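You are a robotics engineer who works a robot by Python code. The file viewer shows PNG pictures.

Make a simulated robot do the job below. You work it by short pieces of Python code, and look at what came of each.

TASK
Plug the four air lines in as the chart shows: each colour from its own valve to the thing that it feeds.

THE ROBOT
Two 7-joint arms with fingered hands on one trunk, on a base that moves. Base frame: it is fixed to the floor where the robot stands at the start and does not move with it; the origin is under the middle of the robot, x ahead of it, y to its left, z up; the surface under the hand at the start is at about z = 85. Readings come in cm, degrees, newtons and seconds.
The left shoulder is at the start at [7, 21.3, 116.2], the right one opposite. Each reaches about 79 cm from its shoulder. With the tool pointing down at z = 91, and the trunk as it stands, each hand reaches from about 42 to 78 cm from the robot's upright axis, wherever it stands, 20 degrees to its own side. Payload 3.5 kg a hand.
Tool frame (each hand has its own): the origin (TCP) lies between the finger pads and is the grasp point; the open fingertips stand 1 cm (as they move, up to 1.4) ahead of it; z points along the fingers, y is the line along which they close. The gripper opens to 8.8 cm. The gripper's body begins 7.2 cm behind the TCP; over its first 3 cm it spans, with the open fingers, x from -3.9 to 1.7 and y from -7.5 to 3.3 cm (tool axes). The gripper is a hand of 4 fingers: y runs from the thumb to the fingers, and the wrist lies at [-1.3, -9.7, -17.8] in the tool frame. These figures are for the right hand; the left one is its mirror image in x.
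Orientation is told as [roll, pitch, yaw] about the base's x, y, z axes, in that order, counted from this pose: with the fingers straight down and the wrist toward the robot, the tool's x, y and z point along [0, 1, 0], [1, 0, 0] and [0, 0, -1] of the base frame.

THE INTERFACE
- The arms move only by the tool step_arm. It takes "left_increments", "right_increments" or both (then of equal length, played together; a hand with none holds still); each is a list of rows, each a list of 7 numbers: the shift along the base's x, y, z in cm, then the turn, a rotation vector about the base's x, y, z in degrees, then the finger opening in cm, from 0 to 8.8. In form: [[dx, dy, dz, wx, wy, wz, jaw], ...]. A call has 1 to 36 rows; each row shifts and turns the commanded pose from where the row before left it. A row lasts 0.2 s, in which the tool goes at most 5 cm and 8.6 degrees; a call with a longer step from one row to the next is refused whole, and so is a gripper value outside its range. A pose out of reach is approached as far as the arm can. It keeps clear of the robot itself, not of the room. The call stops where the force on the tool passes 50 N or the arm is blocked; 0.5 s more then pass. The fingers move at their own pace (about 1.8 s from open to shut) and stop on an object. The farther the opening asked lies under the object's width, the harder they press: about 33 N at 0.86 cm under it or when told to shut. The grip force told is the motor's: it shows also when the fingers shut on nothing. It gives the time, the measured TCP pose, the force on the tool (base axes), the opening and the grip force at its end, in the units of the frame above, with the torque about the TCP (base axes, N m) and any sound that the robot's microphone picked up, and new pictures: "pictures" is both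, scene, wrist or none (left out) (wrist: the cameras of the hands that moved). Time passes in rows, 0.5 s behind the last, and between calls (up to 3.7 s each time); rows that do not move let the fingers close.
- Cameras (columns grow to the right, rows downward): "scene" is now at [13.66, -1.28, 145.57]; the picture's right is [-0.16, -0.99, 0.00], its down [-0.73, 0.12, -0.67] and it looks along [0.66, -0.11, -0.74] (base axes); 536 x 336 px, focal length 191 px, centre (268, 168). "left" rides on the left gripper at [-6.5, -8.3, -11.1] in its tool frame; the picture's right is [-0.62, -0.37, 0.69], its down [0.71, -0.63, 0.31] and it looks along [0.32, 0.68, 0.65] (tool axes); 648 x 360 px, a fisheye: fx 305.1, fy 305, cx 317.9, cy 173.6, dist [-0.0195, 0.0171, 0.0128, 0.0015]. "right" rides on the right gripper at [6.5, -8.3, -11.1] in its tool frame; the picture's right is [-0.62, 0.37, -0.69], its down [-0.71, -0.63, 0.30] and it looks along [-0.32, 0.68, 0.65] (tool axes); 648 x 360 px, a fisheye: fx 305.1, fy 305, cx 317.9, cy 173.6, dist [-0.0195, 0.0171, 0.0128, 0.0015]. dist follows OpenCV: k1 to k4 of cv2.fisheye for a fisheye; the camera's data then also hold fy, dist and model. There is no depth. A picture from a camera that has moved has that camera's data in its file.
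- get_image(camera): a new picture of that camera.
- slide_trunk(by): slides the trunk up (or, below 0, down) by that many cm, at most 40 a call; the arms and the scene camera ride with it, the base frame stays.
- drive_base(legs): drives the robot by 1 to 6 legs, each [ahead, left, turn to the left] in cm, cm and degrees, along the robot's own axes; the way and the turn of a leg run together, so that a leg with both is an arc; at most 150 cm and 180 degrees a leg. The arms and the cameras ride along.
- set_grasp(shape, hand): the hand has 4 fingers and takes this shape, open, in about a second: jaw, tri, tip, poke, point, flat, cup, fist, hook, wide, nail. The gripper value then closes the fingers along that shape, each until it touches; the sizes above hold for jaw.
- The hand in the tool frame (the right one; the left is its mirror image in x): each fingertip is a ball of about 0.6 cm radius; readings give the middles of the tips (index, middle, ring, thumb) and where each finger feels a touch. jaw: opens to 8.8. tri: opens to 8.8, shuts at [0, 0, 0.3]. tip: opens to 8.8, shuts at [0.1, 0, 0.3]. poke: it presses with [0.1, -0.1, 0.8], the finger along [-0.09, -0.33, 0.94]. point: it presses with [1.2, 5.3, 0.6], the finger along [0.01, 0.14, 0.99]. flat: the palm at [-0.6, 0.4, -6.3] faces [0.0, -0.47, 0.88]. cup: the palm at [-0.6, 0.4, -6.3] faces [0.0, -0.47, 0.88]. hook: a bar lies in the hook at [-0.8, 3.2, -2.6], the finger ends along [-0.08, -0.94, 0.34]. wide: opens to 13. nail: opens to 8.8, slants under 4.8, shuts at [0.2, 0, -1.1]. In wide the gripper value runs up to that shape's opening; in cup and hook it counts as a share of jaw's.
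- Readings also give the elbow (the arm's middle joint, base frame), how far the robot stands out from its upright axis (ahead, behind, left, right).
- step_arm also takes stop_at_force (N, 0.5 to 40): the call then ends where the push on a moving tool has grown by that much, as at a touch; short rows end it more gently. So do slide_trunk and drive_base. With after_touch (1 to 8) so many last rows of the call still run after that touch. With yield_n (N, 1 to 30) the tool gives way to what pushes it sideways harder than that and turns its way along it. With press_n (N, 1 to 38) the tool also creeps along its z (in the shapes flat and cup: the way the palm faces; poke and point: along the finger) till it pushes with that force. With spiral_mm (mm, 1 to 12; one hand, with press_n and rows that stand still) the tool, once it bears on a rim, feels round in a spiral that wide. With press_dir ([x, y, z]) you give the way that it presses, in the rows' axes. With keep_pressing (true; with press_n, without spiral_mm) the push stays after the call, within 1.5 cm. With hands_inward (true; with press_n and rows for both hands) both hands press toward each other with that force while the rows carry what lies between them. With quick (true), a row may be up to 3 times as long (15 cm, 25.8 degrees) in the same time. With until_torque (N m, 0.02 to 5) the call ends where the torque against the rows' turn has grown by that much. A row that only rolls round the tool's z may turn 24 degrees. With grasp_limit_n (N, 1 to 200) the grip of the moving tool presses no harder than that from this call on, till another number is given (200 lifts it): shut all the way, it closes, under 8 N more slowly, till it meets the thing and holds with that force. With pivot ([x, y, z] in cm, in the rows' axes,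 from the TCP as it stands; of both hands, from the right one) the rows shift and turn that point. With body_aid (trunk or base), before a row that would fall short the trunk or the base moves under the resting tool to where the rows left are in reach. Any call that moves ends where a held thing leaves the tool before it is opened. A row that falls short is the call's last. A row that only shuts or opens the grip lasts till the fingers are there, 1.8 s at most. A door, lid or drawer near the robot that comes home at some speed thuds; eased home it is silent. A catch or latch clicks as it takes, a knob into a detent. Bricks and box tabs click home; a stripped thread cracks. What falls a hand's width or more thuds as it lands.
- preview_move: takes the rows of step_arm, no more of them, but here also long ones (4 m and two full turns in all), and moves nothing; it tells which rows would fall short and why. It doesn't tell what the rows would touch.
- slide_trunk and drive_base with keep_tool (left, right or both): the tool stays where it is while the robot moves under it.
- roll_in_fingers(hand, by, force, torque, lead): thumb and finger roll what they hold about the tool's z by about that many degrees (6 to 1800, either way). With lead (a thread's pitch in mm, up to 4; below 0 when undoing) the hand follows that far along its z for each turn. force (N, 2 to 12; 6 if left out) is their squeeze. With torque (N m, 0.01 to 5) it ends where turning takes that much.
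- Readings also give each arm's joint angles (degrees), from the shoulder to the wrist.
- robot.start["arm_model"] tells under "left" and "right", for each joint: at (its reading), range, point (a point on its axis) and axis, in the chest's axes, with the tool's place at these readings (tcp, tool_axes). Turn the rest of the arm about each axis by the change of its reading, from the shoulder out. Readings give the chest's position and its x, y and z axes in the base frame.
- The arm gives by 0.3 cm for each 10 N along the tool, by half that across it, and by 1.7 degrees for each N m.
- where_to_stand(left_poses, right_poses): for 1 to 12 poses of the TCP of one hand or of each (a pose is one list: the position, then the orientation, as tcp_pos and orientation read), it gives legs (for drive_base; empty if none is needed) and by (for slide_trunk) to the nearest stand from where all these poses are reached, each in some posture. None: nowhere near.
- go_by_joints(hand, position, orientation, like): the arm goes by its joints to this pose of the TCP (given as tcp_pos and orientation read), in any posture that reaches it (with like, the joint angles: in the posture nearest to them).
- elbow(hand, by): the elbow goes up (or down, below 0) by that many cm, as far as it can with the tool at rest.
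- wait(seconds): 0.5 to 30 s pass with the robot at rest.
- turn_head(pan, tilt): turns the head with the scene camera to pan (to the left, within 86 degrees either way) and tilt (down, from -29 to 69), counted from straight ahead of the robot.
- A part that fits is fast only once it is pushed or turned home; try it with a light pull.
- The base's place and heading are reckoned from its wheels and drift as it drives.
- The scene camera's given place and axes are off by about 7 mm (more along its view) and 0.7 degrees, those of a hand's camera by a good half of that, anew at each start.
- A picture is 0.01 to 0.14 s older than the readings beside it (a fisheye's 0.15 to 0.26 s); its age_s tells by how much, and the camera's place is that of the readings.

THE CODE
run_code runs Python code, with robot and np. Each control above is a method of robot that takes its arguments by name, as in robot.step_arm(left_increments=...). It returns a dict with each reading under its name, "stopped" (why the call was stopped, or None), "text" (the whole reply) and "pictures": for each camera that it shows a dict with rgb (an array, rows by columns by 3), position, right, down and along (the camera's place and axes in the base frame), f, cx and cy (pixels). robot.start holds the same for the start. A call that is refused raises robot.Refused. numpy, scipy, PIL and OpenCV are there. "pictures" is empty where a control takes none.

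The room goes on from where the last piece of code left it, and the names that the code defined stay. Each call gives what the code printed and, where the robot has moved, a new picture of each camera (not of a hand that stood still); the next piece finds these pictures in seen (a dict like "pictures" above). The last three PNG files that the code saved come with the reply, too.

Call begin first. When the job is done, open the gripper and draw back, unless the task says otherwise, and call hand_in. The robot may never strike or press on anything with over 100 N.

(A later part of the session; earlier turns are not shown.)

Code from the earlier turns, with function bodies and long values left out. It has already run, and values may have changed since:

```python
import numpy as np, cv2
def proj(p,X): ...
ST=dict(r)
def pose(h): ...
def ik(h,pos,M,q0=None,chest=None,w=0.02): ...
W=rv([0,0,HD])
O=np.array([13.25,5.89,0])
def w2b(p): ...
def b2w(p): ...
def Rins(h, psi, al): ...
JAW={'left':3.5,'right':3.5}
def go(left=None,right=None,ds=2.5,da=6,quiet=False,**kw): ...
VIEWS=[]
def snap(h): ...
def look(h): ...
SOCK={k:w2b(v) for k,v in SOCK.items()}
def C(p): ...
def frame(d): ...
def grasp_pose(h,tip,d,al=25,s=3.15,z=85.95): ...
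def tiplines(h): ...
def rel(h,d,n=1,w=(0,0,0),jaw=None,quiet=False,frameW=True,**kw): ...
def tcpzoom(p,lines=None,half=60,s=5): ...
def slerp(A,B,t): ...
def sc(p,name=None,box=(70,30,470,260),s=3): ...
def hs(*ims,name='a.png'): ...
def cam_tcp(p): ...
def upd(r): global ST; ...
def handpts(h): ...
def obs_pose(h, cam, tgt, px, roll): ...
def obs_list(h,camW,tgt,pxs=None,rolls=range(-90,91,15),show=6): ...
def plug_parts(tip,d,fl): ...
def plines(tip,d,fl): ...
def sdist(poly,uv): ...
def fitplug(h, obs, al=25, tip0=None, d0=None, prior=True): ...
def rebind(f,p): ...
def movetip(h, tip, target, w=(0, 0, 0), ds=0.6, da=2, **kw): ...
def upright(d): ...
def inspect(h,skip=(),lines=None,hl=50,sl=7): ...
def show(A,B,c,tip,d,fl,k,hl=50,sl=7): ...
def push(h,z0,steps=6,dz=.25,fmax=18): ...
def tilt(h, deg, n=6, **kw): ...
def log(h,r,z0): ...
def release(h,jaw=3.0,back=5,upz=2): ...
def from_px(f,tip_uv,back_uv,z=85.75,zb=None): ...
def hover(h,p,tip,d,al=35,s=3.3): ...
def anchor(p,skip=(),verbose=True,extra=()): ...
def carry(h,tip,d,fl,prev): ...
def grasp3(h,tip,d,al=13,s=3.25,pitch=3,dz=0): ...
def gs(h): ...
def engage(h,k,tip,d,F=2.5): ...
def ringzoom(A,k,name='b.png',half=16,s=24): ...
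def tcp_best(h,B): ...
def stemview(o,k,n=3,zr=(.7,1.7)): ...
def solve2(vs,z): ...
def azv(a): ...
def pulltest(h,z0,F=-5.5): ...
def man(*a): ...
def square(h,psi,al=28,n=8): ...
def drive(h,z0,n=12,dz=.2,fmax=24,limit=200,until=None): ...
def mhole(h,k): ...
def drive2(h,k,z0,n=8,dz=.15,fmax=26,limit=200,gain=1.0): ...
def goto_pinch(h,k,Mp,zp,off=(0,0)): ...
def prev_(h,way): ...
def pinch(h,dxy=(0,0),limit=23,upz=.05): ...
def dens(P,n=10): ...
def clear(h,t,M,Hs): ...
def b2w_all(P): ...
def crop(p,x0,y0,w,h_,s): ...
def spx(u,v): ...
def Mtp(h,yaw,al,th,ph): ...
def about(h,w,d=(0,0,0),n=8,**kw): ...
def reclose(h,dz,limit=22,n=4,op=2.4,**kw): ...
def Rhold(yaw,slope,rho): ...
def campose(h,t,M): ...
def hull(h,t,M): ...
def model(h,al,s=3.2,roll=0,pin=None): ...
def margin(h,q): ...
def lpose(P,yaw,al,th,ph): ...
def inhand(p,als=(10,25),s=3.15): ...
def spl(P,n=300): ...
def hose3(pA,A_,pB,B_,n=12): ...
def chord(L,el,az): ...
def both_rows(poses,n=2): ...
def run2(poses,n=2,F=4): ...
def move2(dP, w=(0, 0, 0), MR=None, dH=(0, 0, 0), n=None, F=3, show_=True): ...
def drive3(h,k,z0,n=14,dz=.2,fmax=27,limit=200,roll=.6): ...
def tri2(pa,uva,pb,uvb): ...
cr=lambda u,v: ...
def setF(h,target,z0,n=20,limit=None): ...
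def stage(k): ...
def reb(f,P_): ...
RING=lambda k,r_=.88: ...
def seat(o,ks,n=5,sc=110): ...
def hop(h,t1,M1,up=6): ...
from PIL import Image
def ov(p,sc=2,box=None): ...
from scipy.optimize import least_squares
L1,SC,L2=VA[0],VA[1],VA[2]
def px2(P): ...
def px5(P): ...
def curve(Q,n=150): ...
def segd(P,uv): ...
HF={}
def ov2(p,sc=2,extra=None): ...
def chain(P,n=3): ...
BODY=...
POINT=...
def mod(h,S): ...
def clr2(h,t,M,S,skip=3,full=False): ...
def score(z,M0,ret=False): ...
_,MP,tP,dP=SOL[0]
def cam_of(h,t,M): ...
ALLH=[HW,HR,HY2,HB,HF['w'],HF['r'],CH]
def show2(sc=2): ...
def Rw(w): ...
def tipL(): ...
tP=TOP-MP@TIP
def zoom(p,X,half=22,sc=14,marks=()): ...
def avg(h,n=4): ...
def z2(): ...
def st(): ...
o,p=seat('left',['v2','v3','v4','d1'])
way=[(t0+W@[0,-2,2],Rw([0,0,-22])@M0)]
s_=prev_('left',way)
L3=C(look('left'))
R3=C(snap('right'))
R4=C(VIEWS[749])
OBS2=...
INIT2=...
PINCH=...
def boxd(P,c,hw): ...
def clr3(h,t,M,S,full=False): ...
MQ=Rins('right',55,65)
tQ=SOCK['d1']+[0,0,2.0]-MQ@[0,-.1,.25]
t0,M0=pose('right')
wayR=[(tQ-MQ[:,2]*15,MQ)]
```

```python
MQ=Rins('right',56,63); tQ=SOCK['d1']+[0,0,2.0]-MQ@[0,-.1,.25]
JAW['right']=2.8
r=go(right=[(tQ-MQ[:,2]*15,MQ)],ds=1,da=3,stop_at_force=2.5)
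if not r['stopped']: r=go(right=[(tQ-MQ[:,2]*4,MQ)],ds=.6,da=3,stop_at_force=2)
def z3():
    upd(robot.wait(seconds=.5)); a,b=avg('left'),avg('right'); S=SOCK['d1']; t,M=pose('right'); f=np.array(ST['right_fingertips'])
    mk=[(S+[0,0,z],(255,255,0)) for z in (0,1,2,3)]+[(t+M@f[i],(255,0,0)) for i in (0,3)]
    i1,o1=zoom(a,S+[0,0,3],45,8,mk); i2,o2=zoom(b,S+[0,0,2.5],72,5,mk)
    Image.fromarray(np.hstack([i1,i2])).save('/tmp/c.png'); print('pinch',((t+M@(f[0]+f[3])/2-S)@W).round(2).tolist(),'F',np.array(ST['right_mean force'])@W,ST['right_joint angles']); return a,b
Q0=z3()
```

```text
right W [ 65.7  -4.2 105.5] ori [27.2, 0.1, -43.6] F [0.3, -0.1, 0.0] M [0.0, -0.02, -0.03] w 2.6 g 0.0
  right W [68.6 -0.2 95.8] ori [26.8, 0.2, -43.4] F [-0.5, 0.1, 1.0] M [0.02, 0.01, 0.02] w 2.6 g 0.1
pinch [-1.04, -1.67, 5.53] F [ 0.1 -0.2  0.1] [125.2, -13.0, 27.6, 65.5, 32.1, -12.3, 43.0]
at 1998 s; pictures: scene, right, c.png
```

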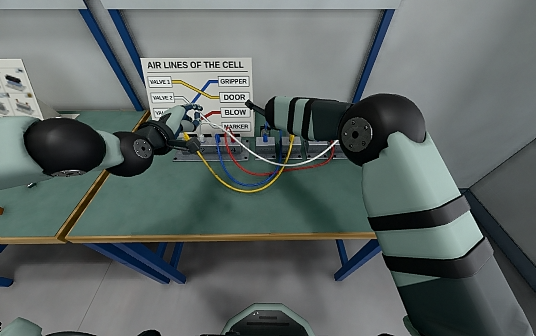

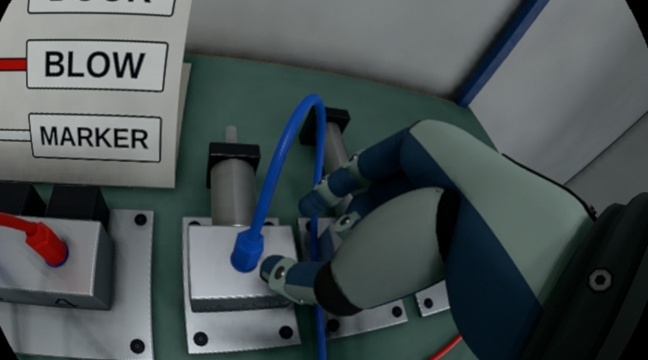

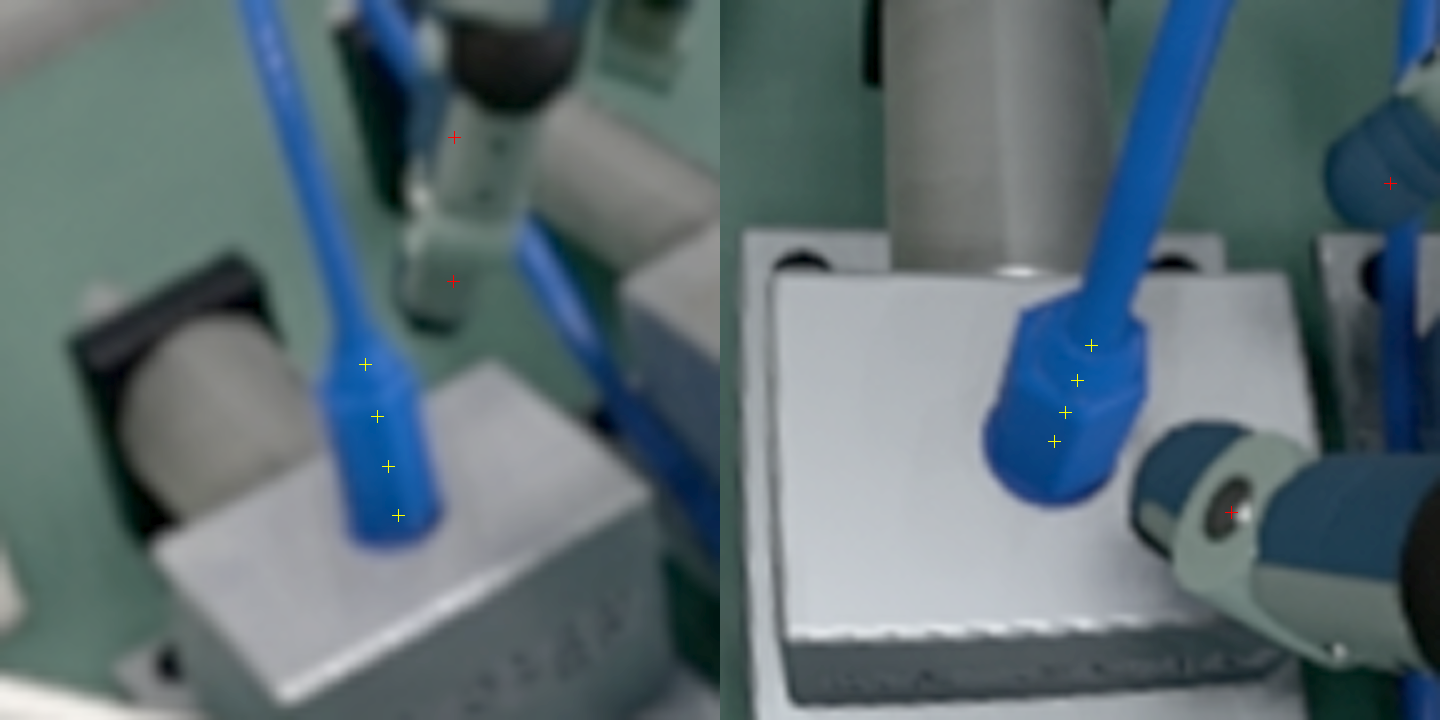

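```python
r=go(right=[(tQ-MQ[:,2]*1.0,MQ)],ds=.5,da=3,stop_at_force=2)
if not r['stopped']: goto_pinch('right','d1',MQ,1.9)
Q1=z3()
```

```text
right W [69.7  1.3 93. ] ori [27.1, 0.0, -43.6] F [0.3, 0.2, -1.1] M [0.02, -0.01, -0.02] w 2.6 g 0.0
pinch offset [-0.1 -0.   1.9] [-0.4, -0.4, -0.2] None
pinch [-0.07, -0.02, 1.82] F [-0.1  0.2  0.3] [118.6, -16.3, 26.0, 59.4, 32.1, -10.9, 43.5]
at 2002 s; pictures: scene, right, c.png
```

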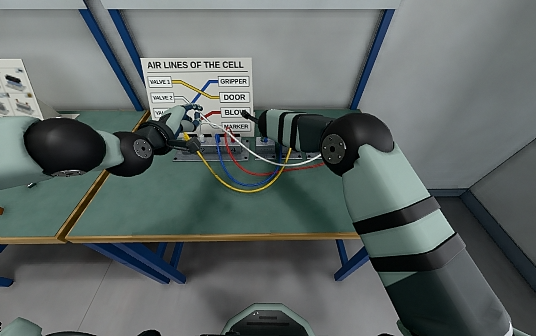

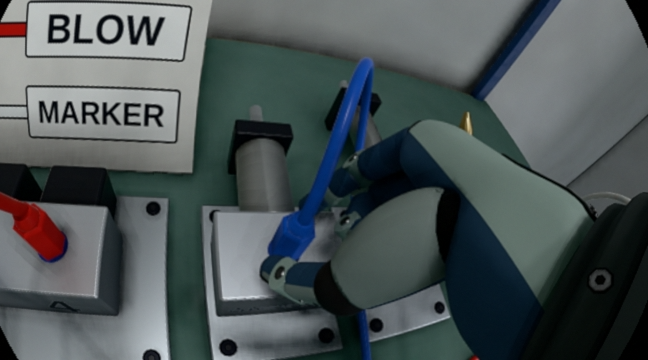

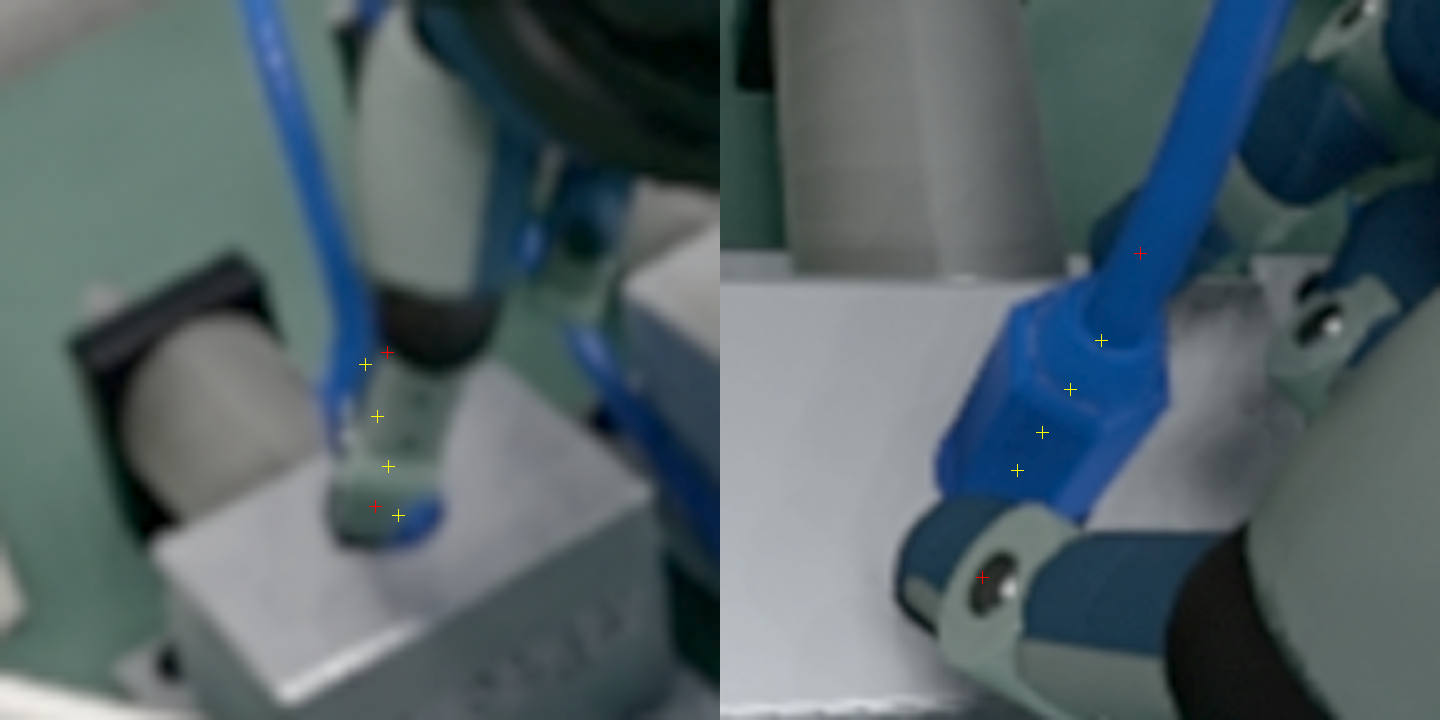

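```python
z0=ST['right_tcp_pos'][2]
r=rel('right',[0,0,0],1,jaw=0.0,quiet=True,grasp_limit_n=6); r=rel('right',[0,0,0],3,quiet=True); log('right',r,z0); print(r['right_width'])
if 1.0<r['right_width']<1.8:
    setF('right',3,z0,n=6,limit=12); setF('right',6,z0,n=8,limit=18); setF('right',8.5,z0,n=8,limit=20)
Q2=z3()
```

```text
W [69.5  1.5 92. ] depth 0.08 F [ 2.  -0.7 -0.1] M [0. 0. 0.] g 5.6  [-0.05, 1.04, 0.26] [0.02, -1.33, 0.25] [] 
0.96
pinch [-0.19, 0.06, 1.78] F [ 1.  -0.2 -0.5] [118.6, -16.2, 26.1, 59.5, 32.1, -10.8, 43.6]
at 2005 s; pictures: scene, right, c.png
```

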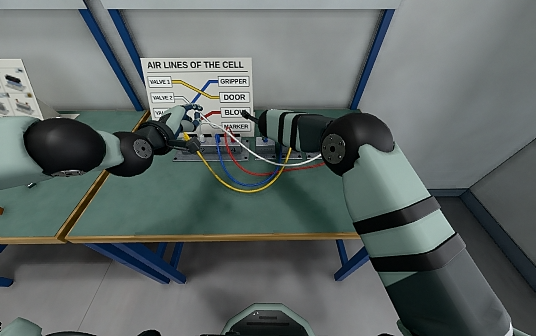

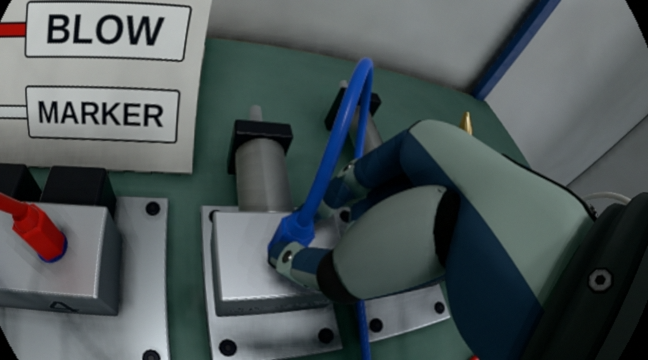

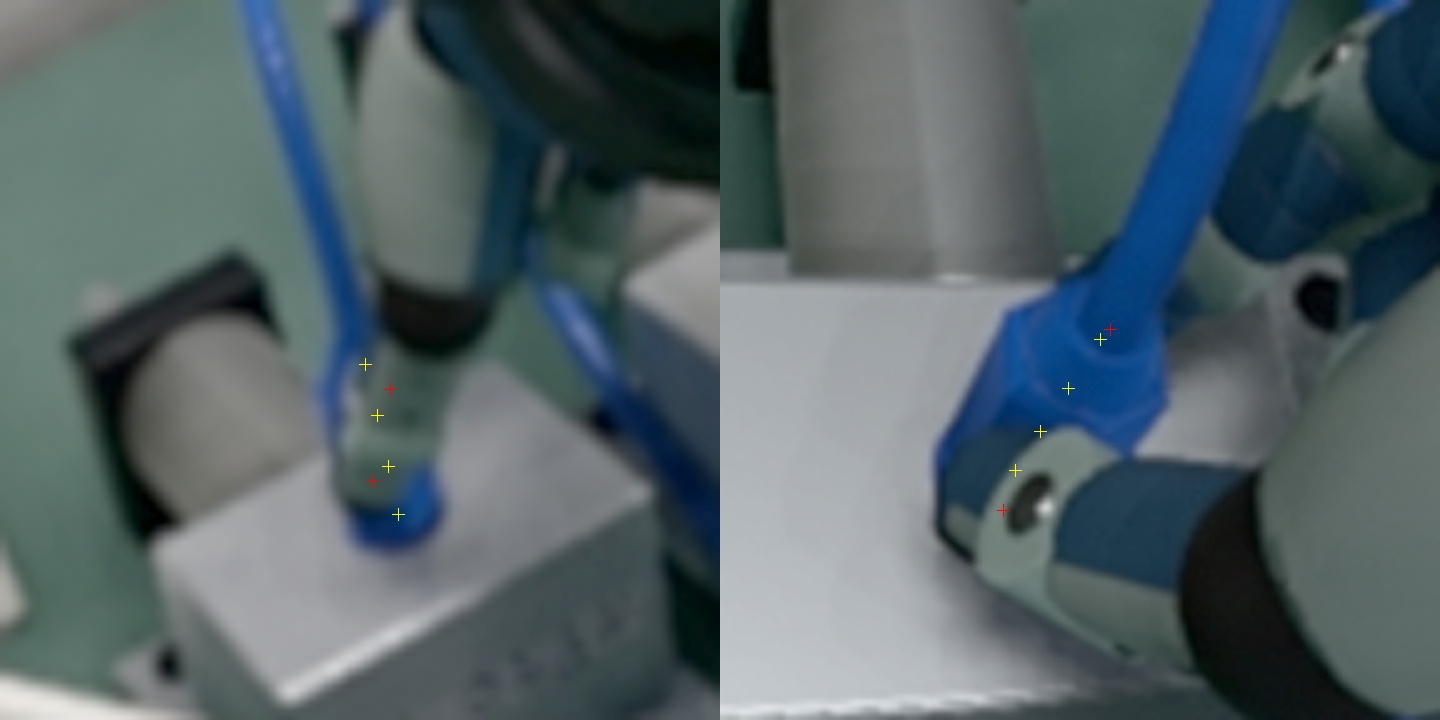

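```python
setF('right',3,z0,n=6,limit=12); setF('right',6,z0,n=8,limit=18); setF('right',9,z0,n=8,limit=22)
Q3=z3()
```

```text
W [69.5  1.5 92. ] depth 0.09 F [ 0.3 -0.6  2.1] M [-0. -0. -0.] g 11.8  [0.13, 1.0, 0.35] [0.0, -1.22, 0.17] [] 
W [69.5  1.5 92. ] depth 0.16 F [0.1 0.  5.1] M [-0. -0. -0.] g 18.3  [0.09, 0.86, 0.39] [0.14, -1.09, 0.13] [] 
W [69.6  1.4 92.1] depth 0.03 F [-0.5 -0.3  9.6] M [0. 0. 0.] g 21.5  [0.09, 0.86, 0.39] [0.14, -1.09, 0.13] [] 
pinch [-0.01, 0.0, 1.88] F [ 0.  -0.3  9. ] [118.1, -16.2, 25.9, 59.4, 31.8, -10.1, 43.6]
at 2008 s; pictures: scene, right, c.png
```

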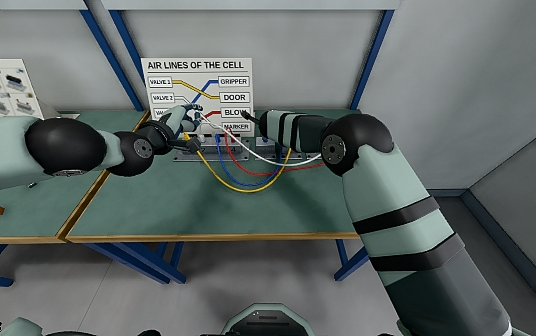

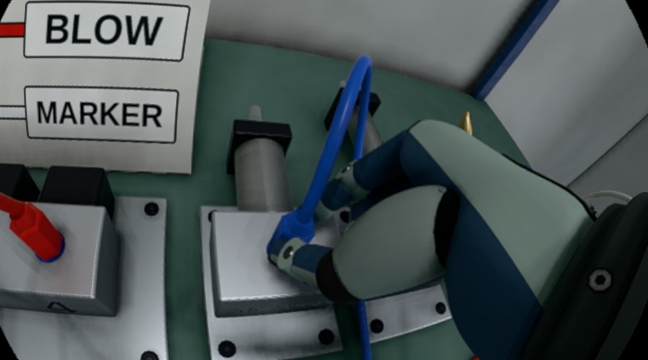

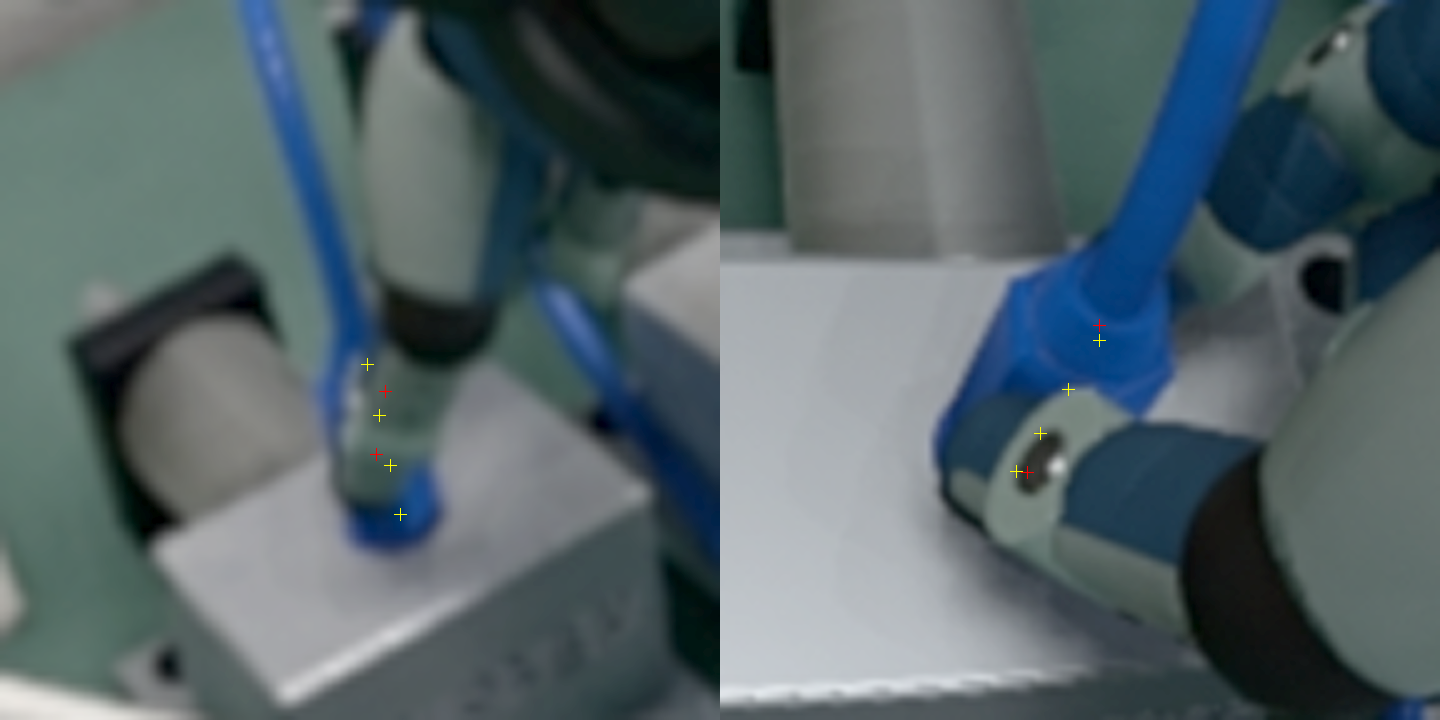

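```python
setF('right',14,z0,n=8,limit=30); upd(robot.wait(seconds=.5)); log('right',ST,z0); Q4=(avg('left'),avg('right'))
setF('right',2.5,z0,n=8,limit=30)
r=rel('right',[0,0,0],3,jaw=2.8,quiet=True,grasp_limit_n=200); log('right',r,z0); print(r['right_width'])
if r['right_width']>2.2:
    r=go(right=[(tQ-MQ[:,2]*4,MQ)],ds=.5,da=3,stop_at_force=2.5)
Q5=z3()
S=SOCK['d1']; A0=C(Q0[0]); u,v=proj(A0,S+[0,0,1.8]); u,v=int(u),int(v)
ims=[cv2.resize(q[0]['rgb'][v-20:v+20,u-13:u+13],None,fx=18,fy=18,interpolation=cv2.INTER_CUBIC) for q in (Q0,Q4,Q5)]
Image.fromarray(np.hstack(ims)).save('/tmp/d.png')
```

```text
W [69.6  1.4 91.8] depth 0.29 F [-2.5  0.9 13.4] M [ 0.  0. -0.] g 29.7  [0.09, 0.86, 0.39] [0.15, -1.09, 0.22] [] 
W [69.6  1.4 91.8] depth 0.3 F [-2.8  0.1 13.6] M [ 0. -0.  0.] g 29.8  [0.09, 0.86, 0.39] [0.15, -1.09, 0.22] [] 
W [69.5  1.4 92. ] depth 0.15 F [0.7 0.4 3.1] M [-0.  -0.  -0.1] g 29.8  [0.09, 0.86, 0.39] [0.15, -1.09, 0.22] [] 
W [69.6  1.4 91.8] depth 0.31 F [-0.3 -0.  -0.1] M [-0.  0. -0.] g 0.1  [-0.04, 1.94, 0.27] [0.0, -2.08, 0.28] [] 
2.65
  right W [68.5 -0.  96. ] ori [26.8, 0.1, -43.5] F [0.3, -0.5, -0.7] M [-0.01, -0.01, 0.01] w 2.65 g 0.1
pinch [-1.06, -1.51, 5.74] F [0.1 0.  0. ] [125.4, -13.1, 27.8, 65.6, 32.3, -12.4, 42.9]
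at 2016 s; pictures: scene, right, c.png, d.png
```

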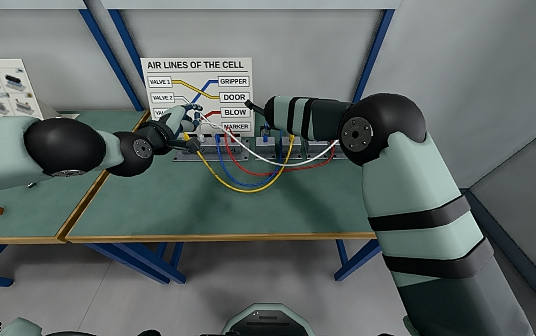

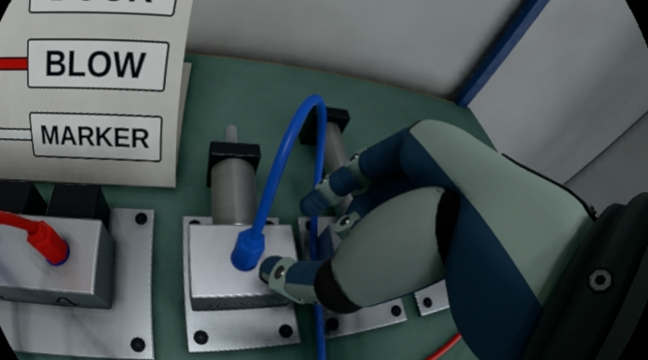

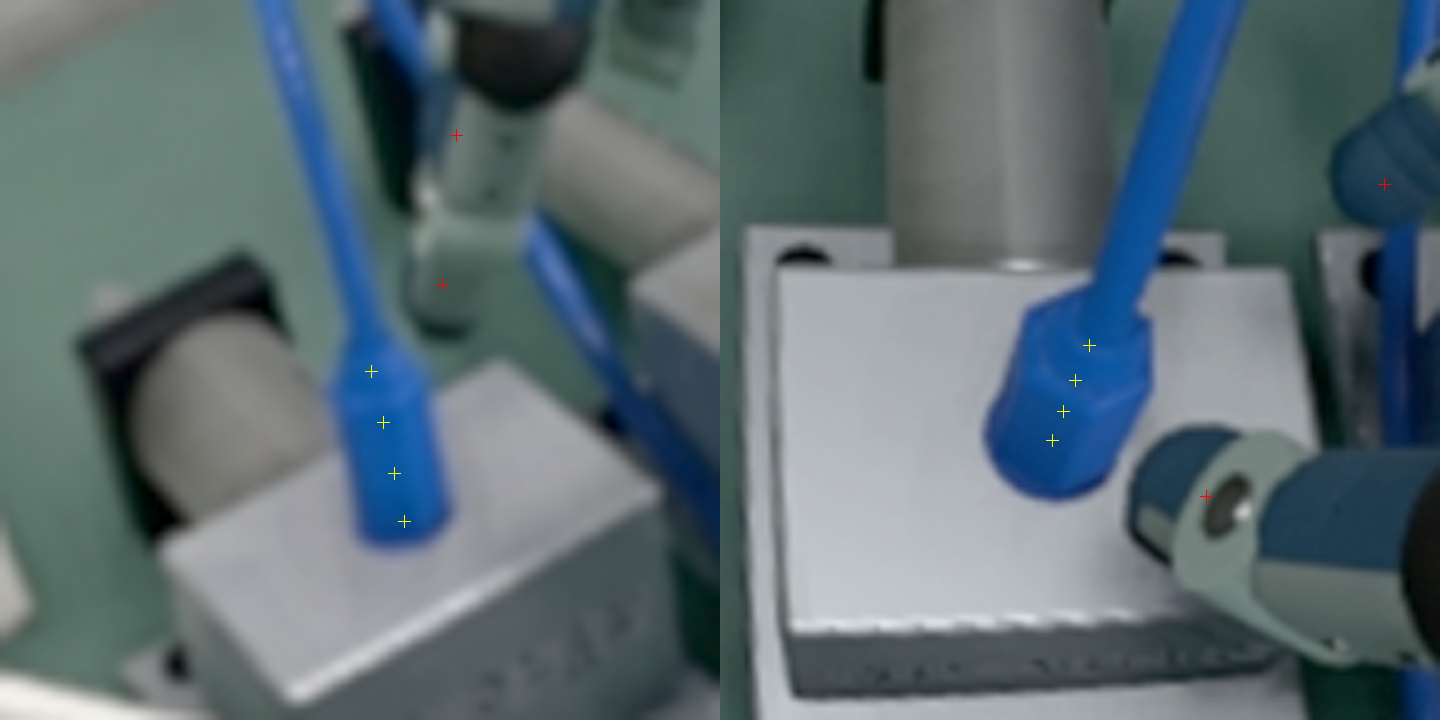

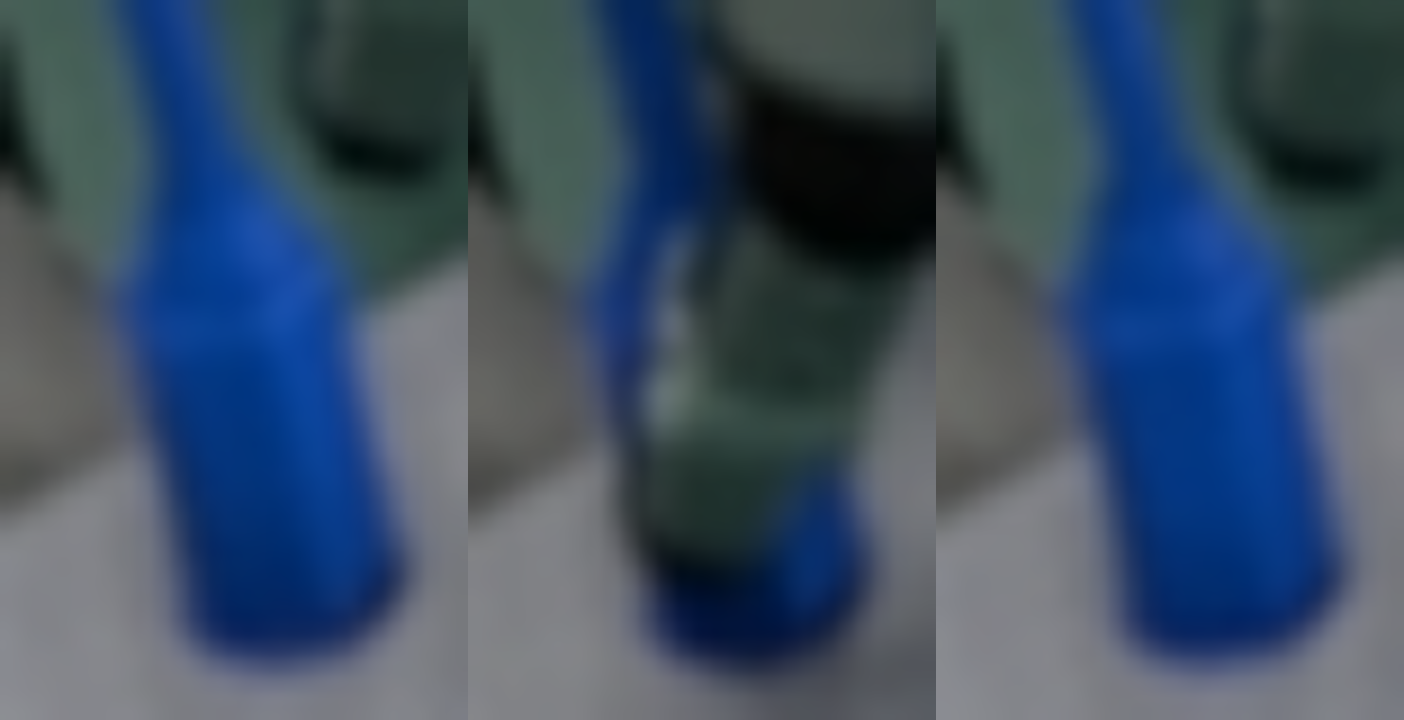

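```python
r=go(right=[(tQ-MQ[:,2]*15,MQ),(tQ-MQ[:,2]*15+W@[-4,-8,6],Rins('right',58,45))],ds=1,da=3,stop_at_force=2.5)
way=[(tP+[0,0,.5]+dP*16+[0,0,4],MP),(tP+[0,0,.5]+dP*16,MP),(tP+[0,0,.5]+dP*7,MP)]; s_=prev_('left',way); print(s_[:120])
if s_.startswith('every') and not r['stopped']:
    go(left=way,ds=.8,da=3,stop_at_force=2.5)
    o2,p=seat('left',['v2','v3','v4','d1']); Image.fromarray(np.vstack([np.hstack(o),np.hstack(o2)])).save('/tmp/c.png')
```

```text
right W [ 61.6 -12.3 111.5] ori [45.2, -0.1, -41.3] F [0.0, 0.6, 0.1] M [0.04, 0.04, 0.01] w 2.63 g 0.1
every row is in reach
  left W [59.3 18.8 95.6] ori [-25.8, -29.8, 27.5] F [0.1, -0.9, -0.2] M [0.04, 0.01, 0.02] w 8.04 g 0.1
v2 el 26 dist 28
v3 el 29 dist 26
v4 el 31 dist 24
d1 el 29 dist 25
at 2033 s; pictures: scene, right, left, c.png
```

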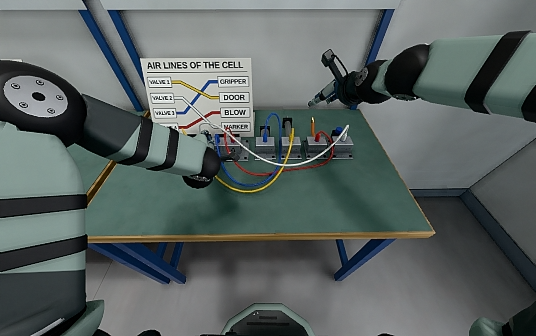

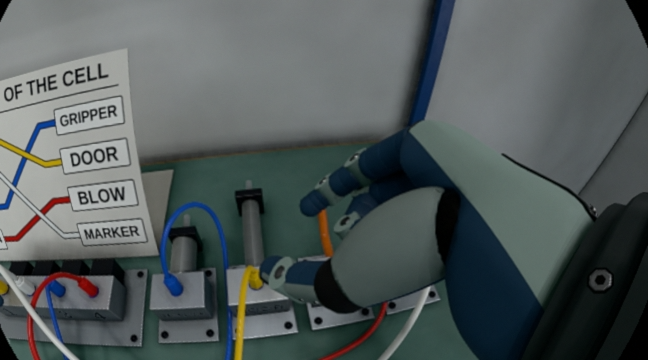

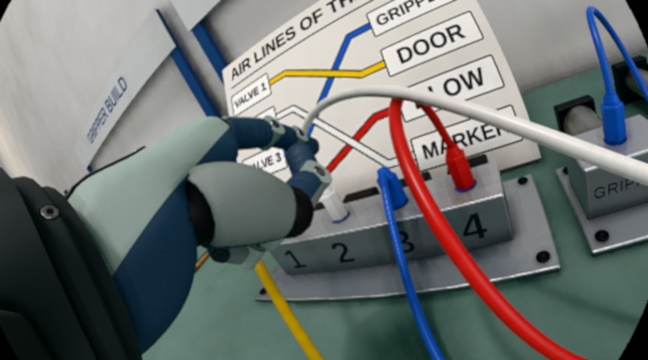

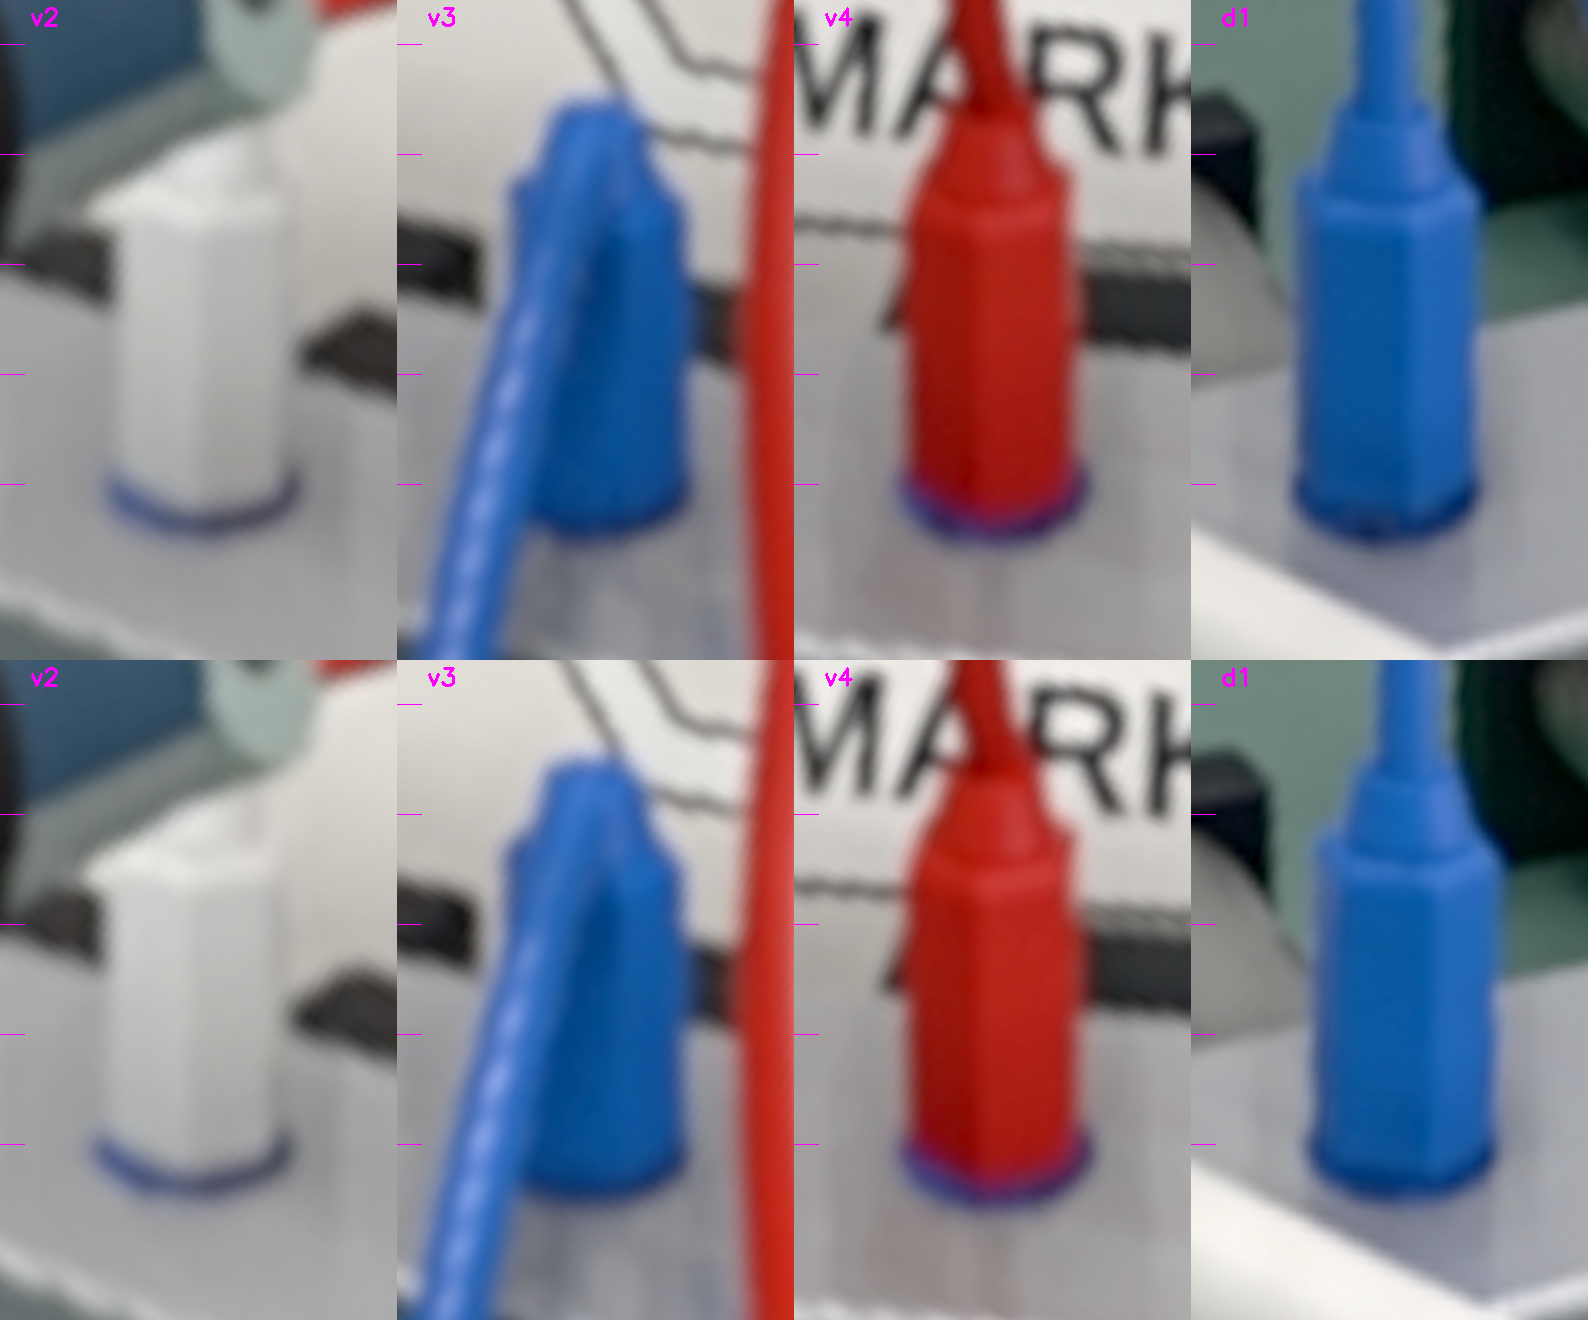

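```python
r=go(left=[(tP+[0,0,.5]+dP*16,MP),(tP+[0,0,.5]+dP*16+[0,0,7],MP)],ds=1,da=3,stop_at_force=2.5)
for h,cands_ in (('left',[([52,34,114],50,45),([54,36,114],45,45),([54,30,114],40,45)]),('right',[([52,-24,116],55,42),([54,-22,116],58,45),([56,-18,117],58,45)])):
    for p_,psi,al in cands_:
        way=[(w2b(p_),Rins(h,psi,al))]; s_=prev_(h,way); print(h,p_,s_[:120],min(clear(h,*way[0],ALLH)))
        if s_.startswith('every'):
            go(**{h:way},ds=1.5,da=4,stop_at_force=3); break
for h in ('left','right'):
    print(h,min(clear(h,*pose(h),ALLH)))
    if min(clear(h,*pose(h),ALLH))>9:
        upd(robot.set_grasp(shape='jaw',hand=h)); rel(h,[0,0,0],2,jaw=8.8)
r=upd(robot.wait(seconds=8)); print(r.get('heard'))
f=avg('scene'); Image.fromarray(cv2.resize(f['rgb'][50:210,130:380],None,fx=5,fy=5,interpolation=cv2.INTER_CUBIC)).save('/tmp/a.png')
for h,n_ in (('left','b'),('right','c')):
    Image.fromarray(cv2.resize(avg(h)['rgb'],None,fx=2,fy=2,interpolation=cv2.INTER_CUBIC)).save(f'/tmp/{n_}.png')
```

```text
left W [ 51.8  19.5 107.7] ori [-25.9, -29.8, 27.5] F [0.1, 0.5, -0.5] M [-0.01, -0.01, -0.02] w 8.04 g 0.0
left [52, 34, 114] every row is in reach 20.3
  left W [ 52.   34.2 114. ] ori [-45.4, -0.1, 30.6] F [-0.2, -0.1, -0.4] M [-0.01, 0.03, 0.0] w 8.04 g 0.0
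right [52, -24, 116] every row is in reach 18.2
  right W [ 52.2 -23.9 115.8] ori [47.7, 0.1, -44.7] F [0.0, -0.7, -0.2] M [-0.03, 0.0, 0.02] w 2.63 g 0.0
left 20.2
  left W [ 52.2  34.  114. ] ori [-45.3, -0.1, 30.6] F [-0.4, -0.4, -0.7] M [0.02, -0.02, 0.0] w 8.09 g 0.1
right 18.0
  right W [ 52.2 -23.9 115.8] ori [47.7, 0.1, -44.7] F [-0.4, 0.6, -0.3] M [-0.04, 0.0, 0.0] w 8.78 g 0.1
None
at 2069 s; pictures: scene, right, left, a.png, b.png, c.png
```

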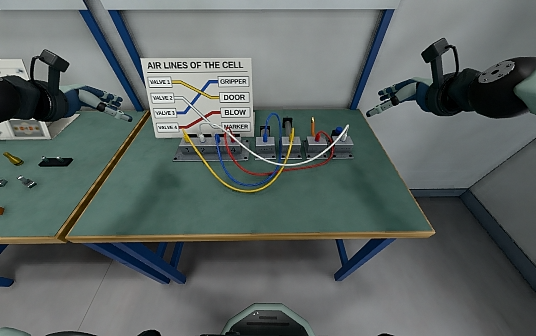

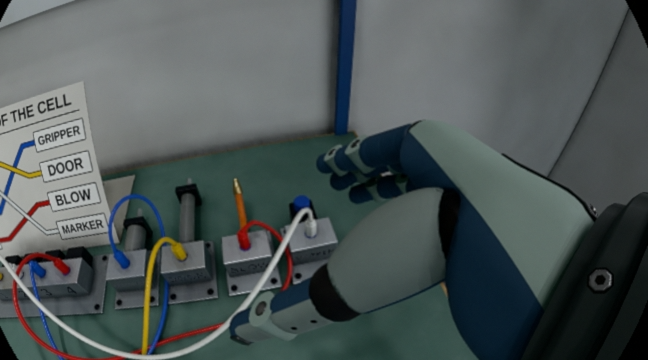

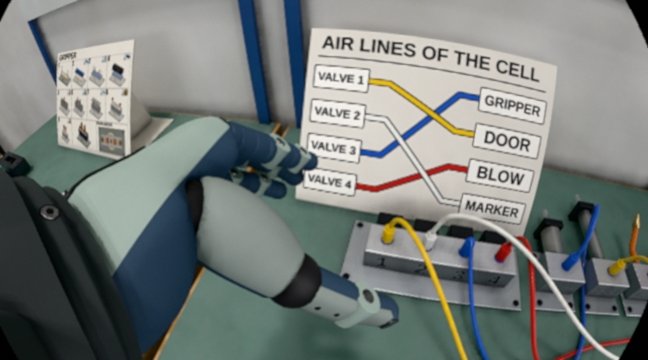

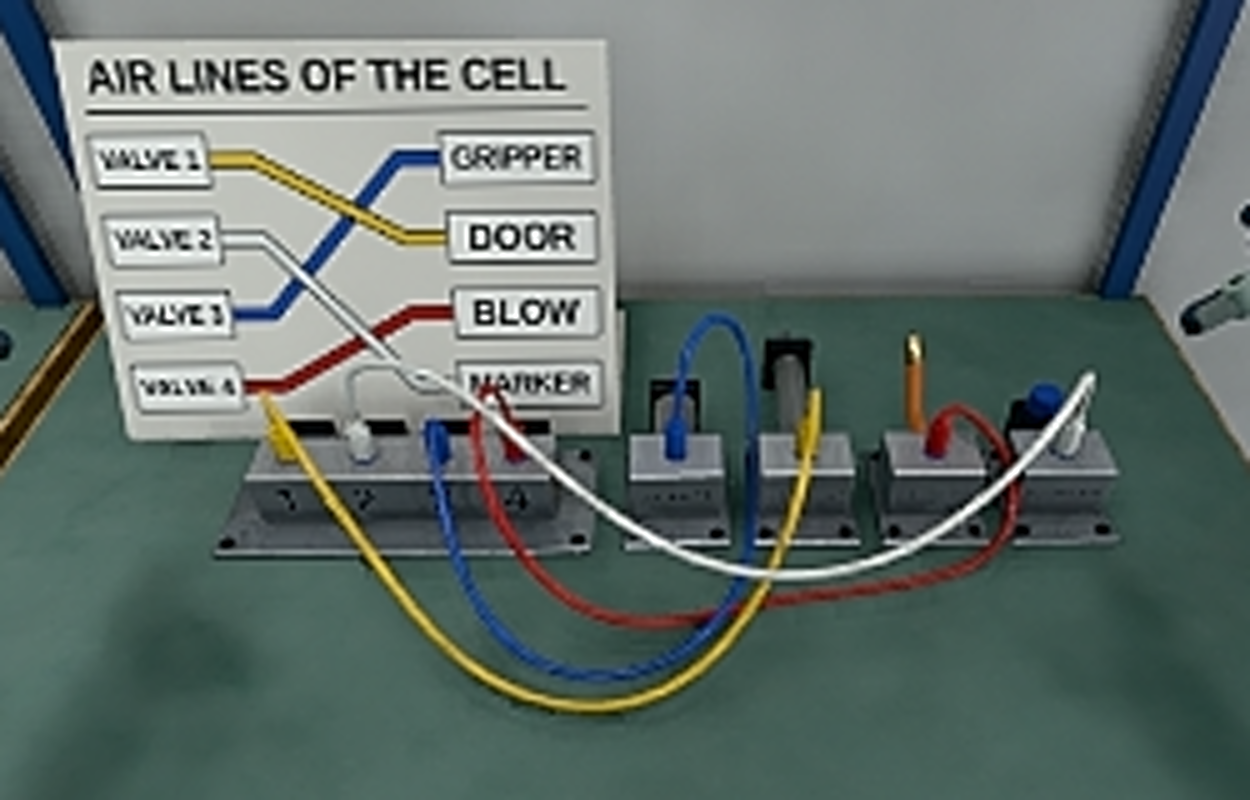

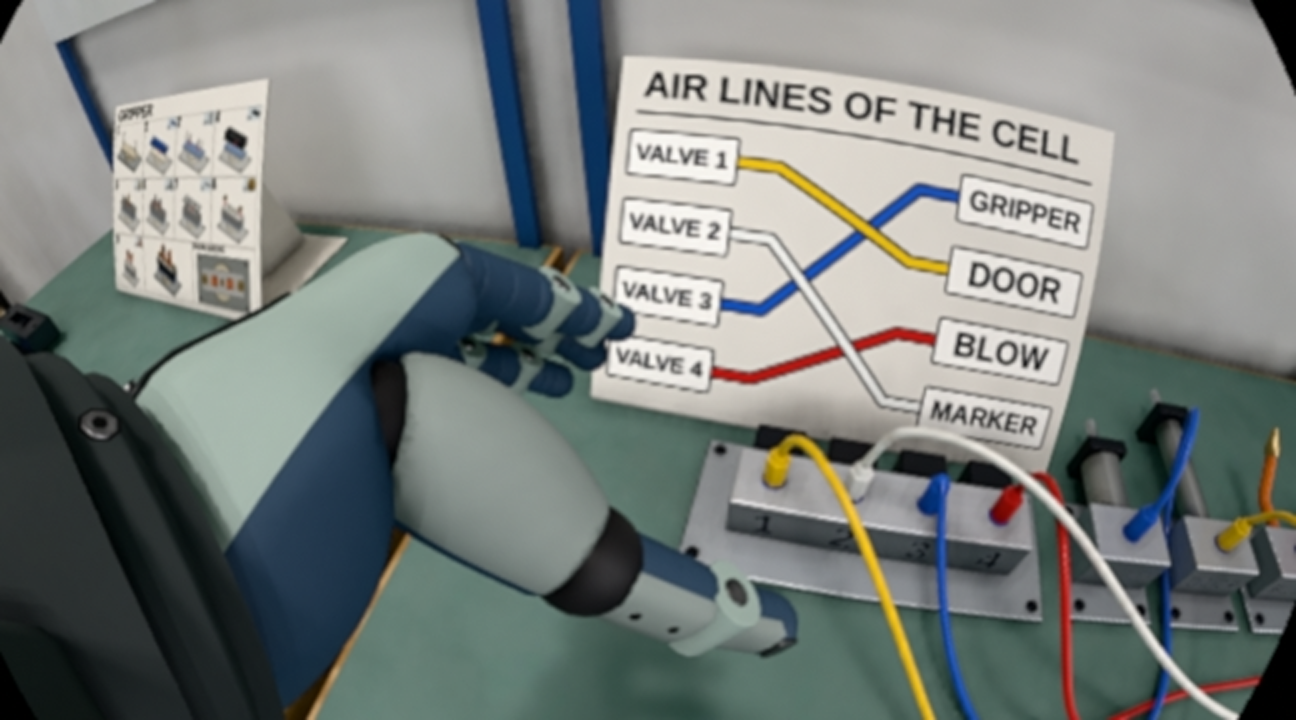

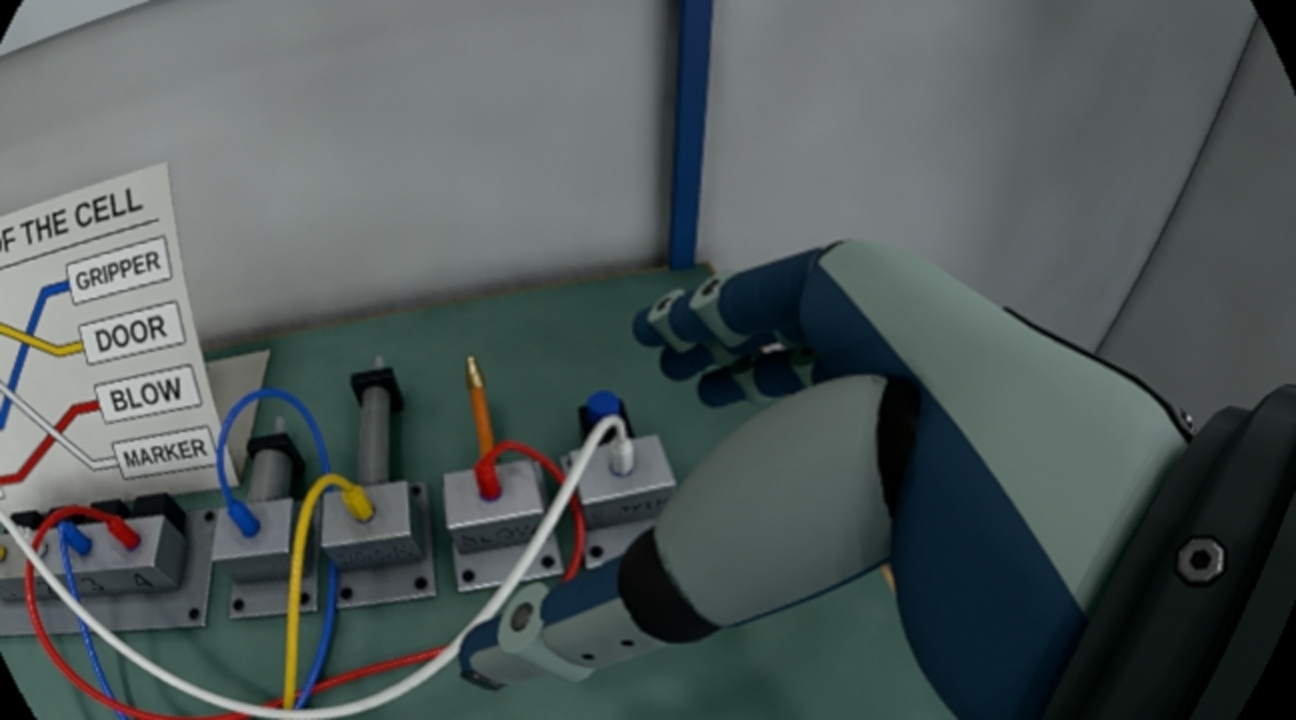

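Request:
hand_in()

```text
Handed in.
```

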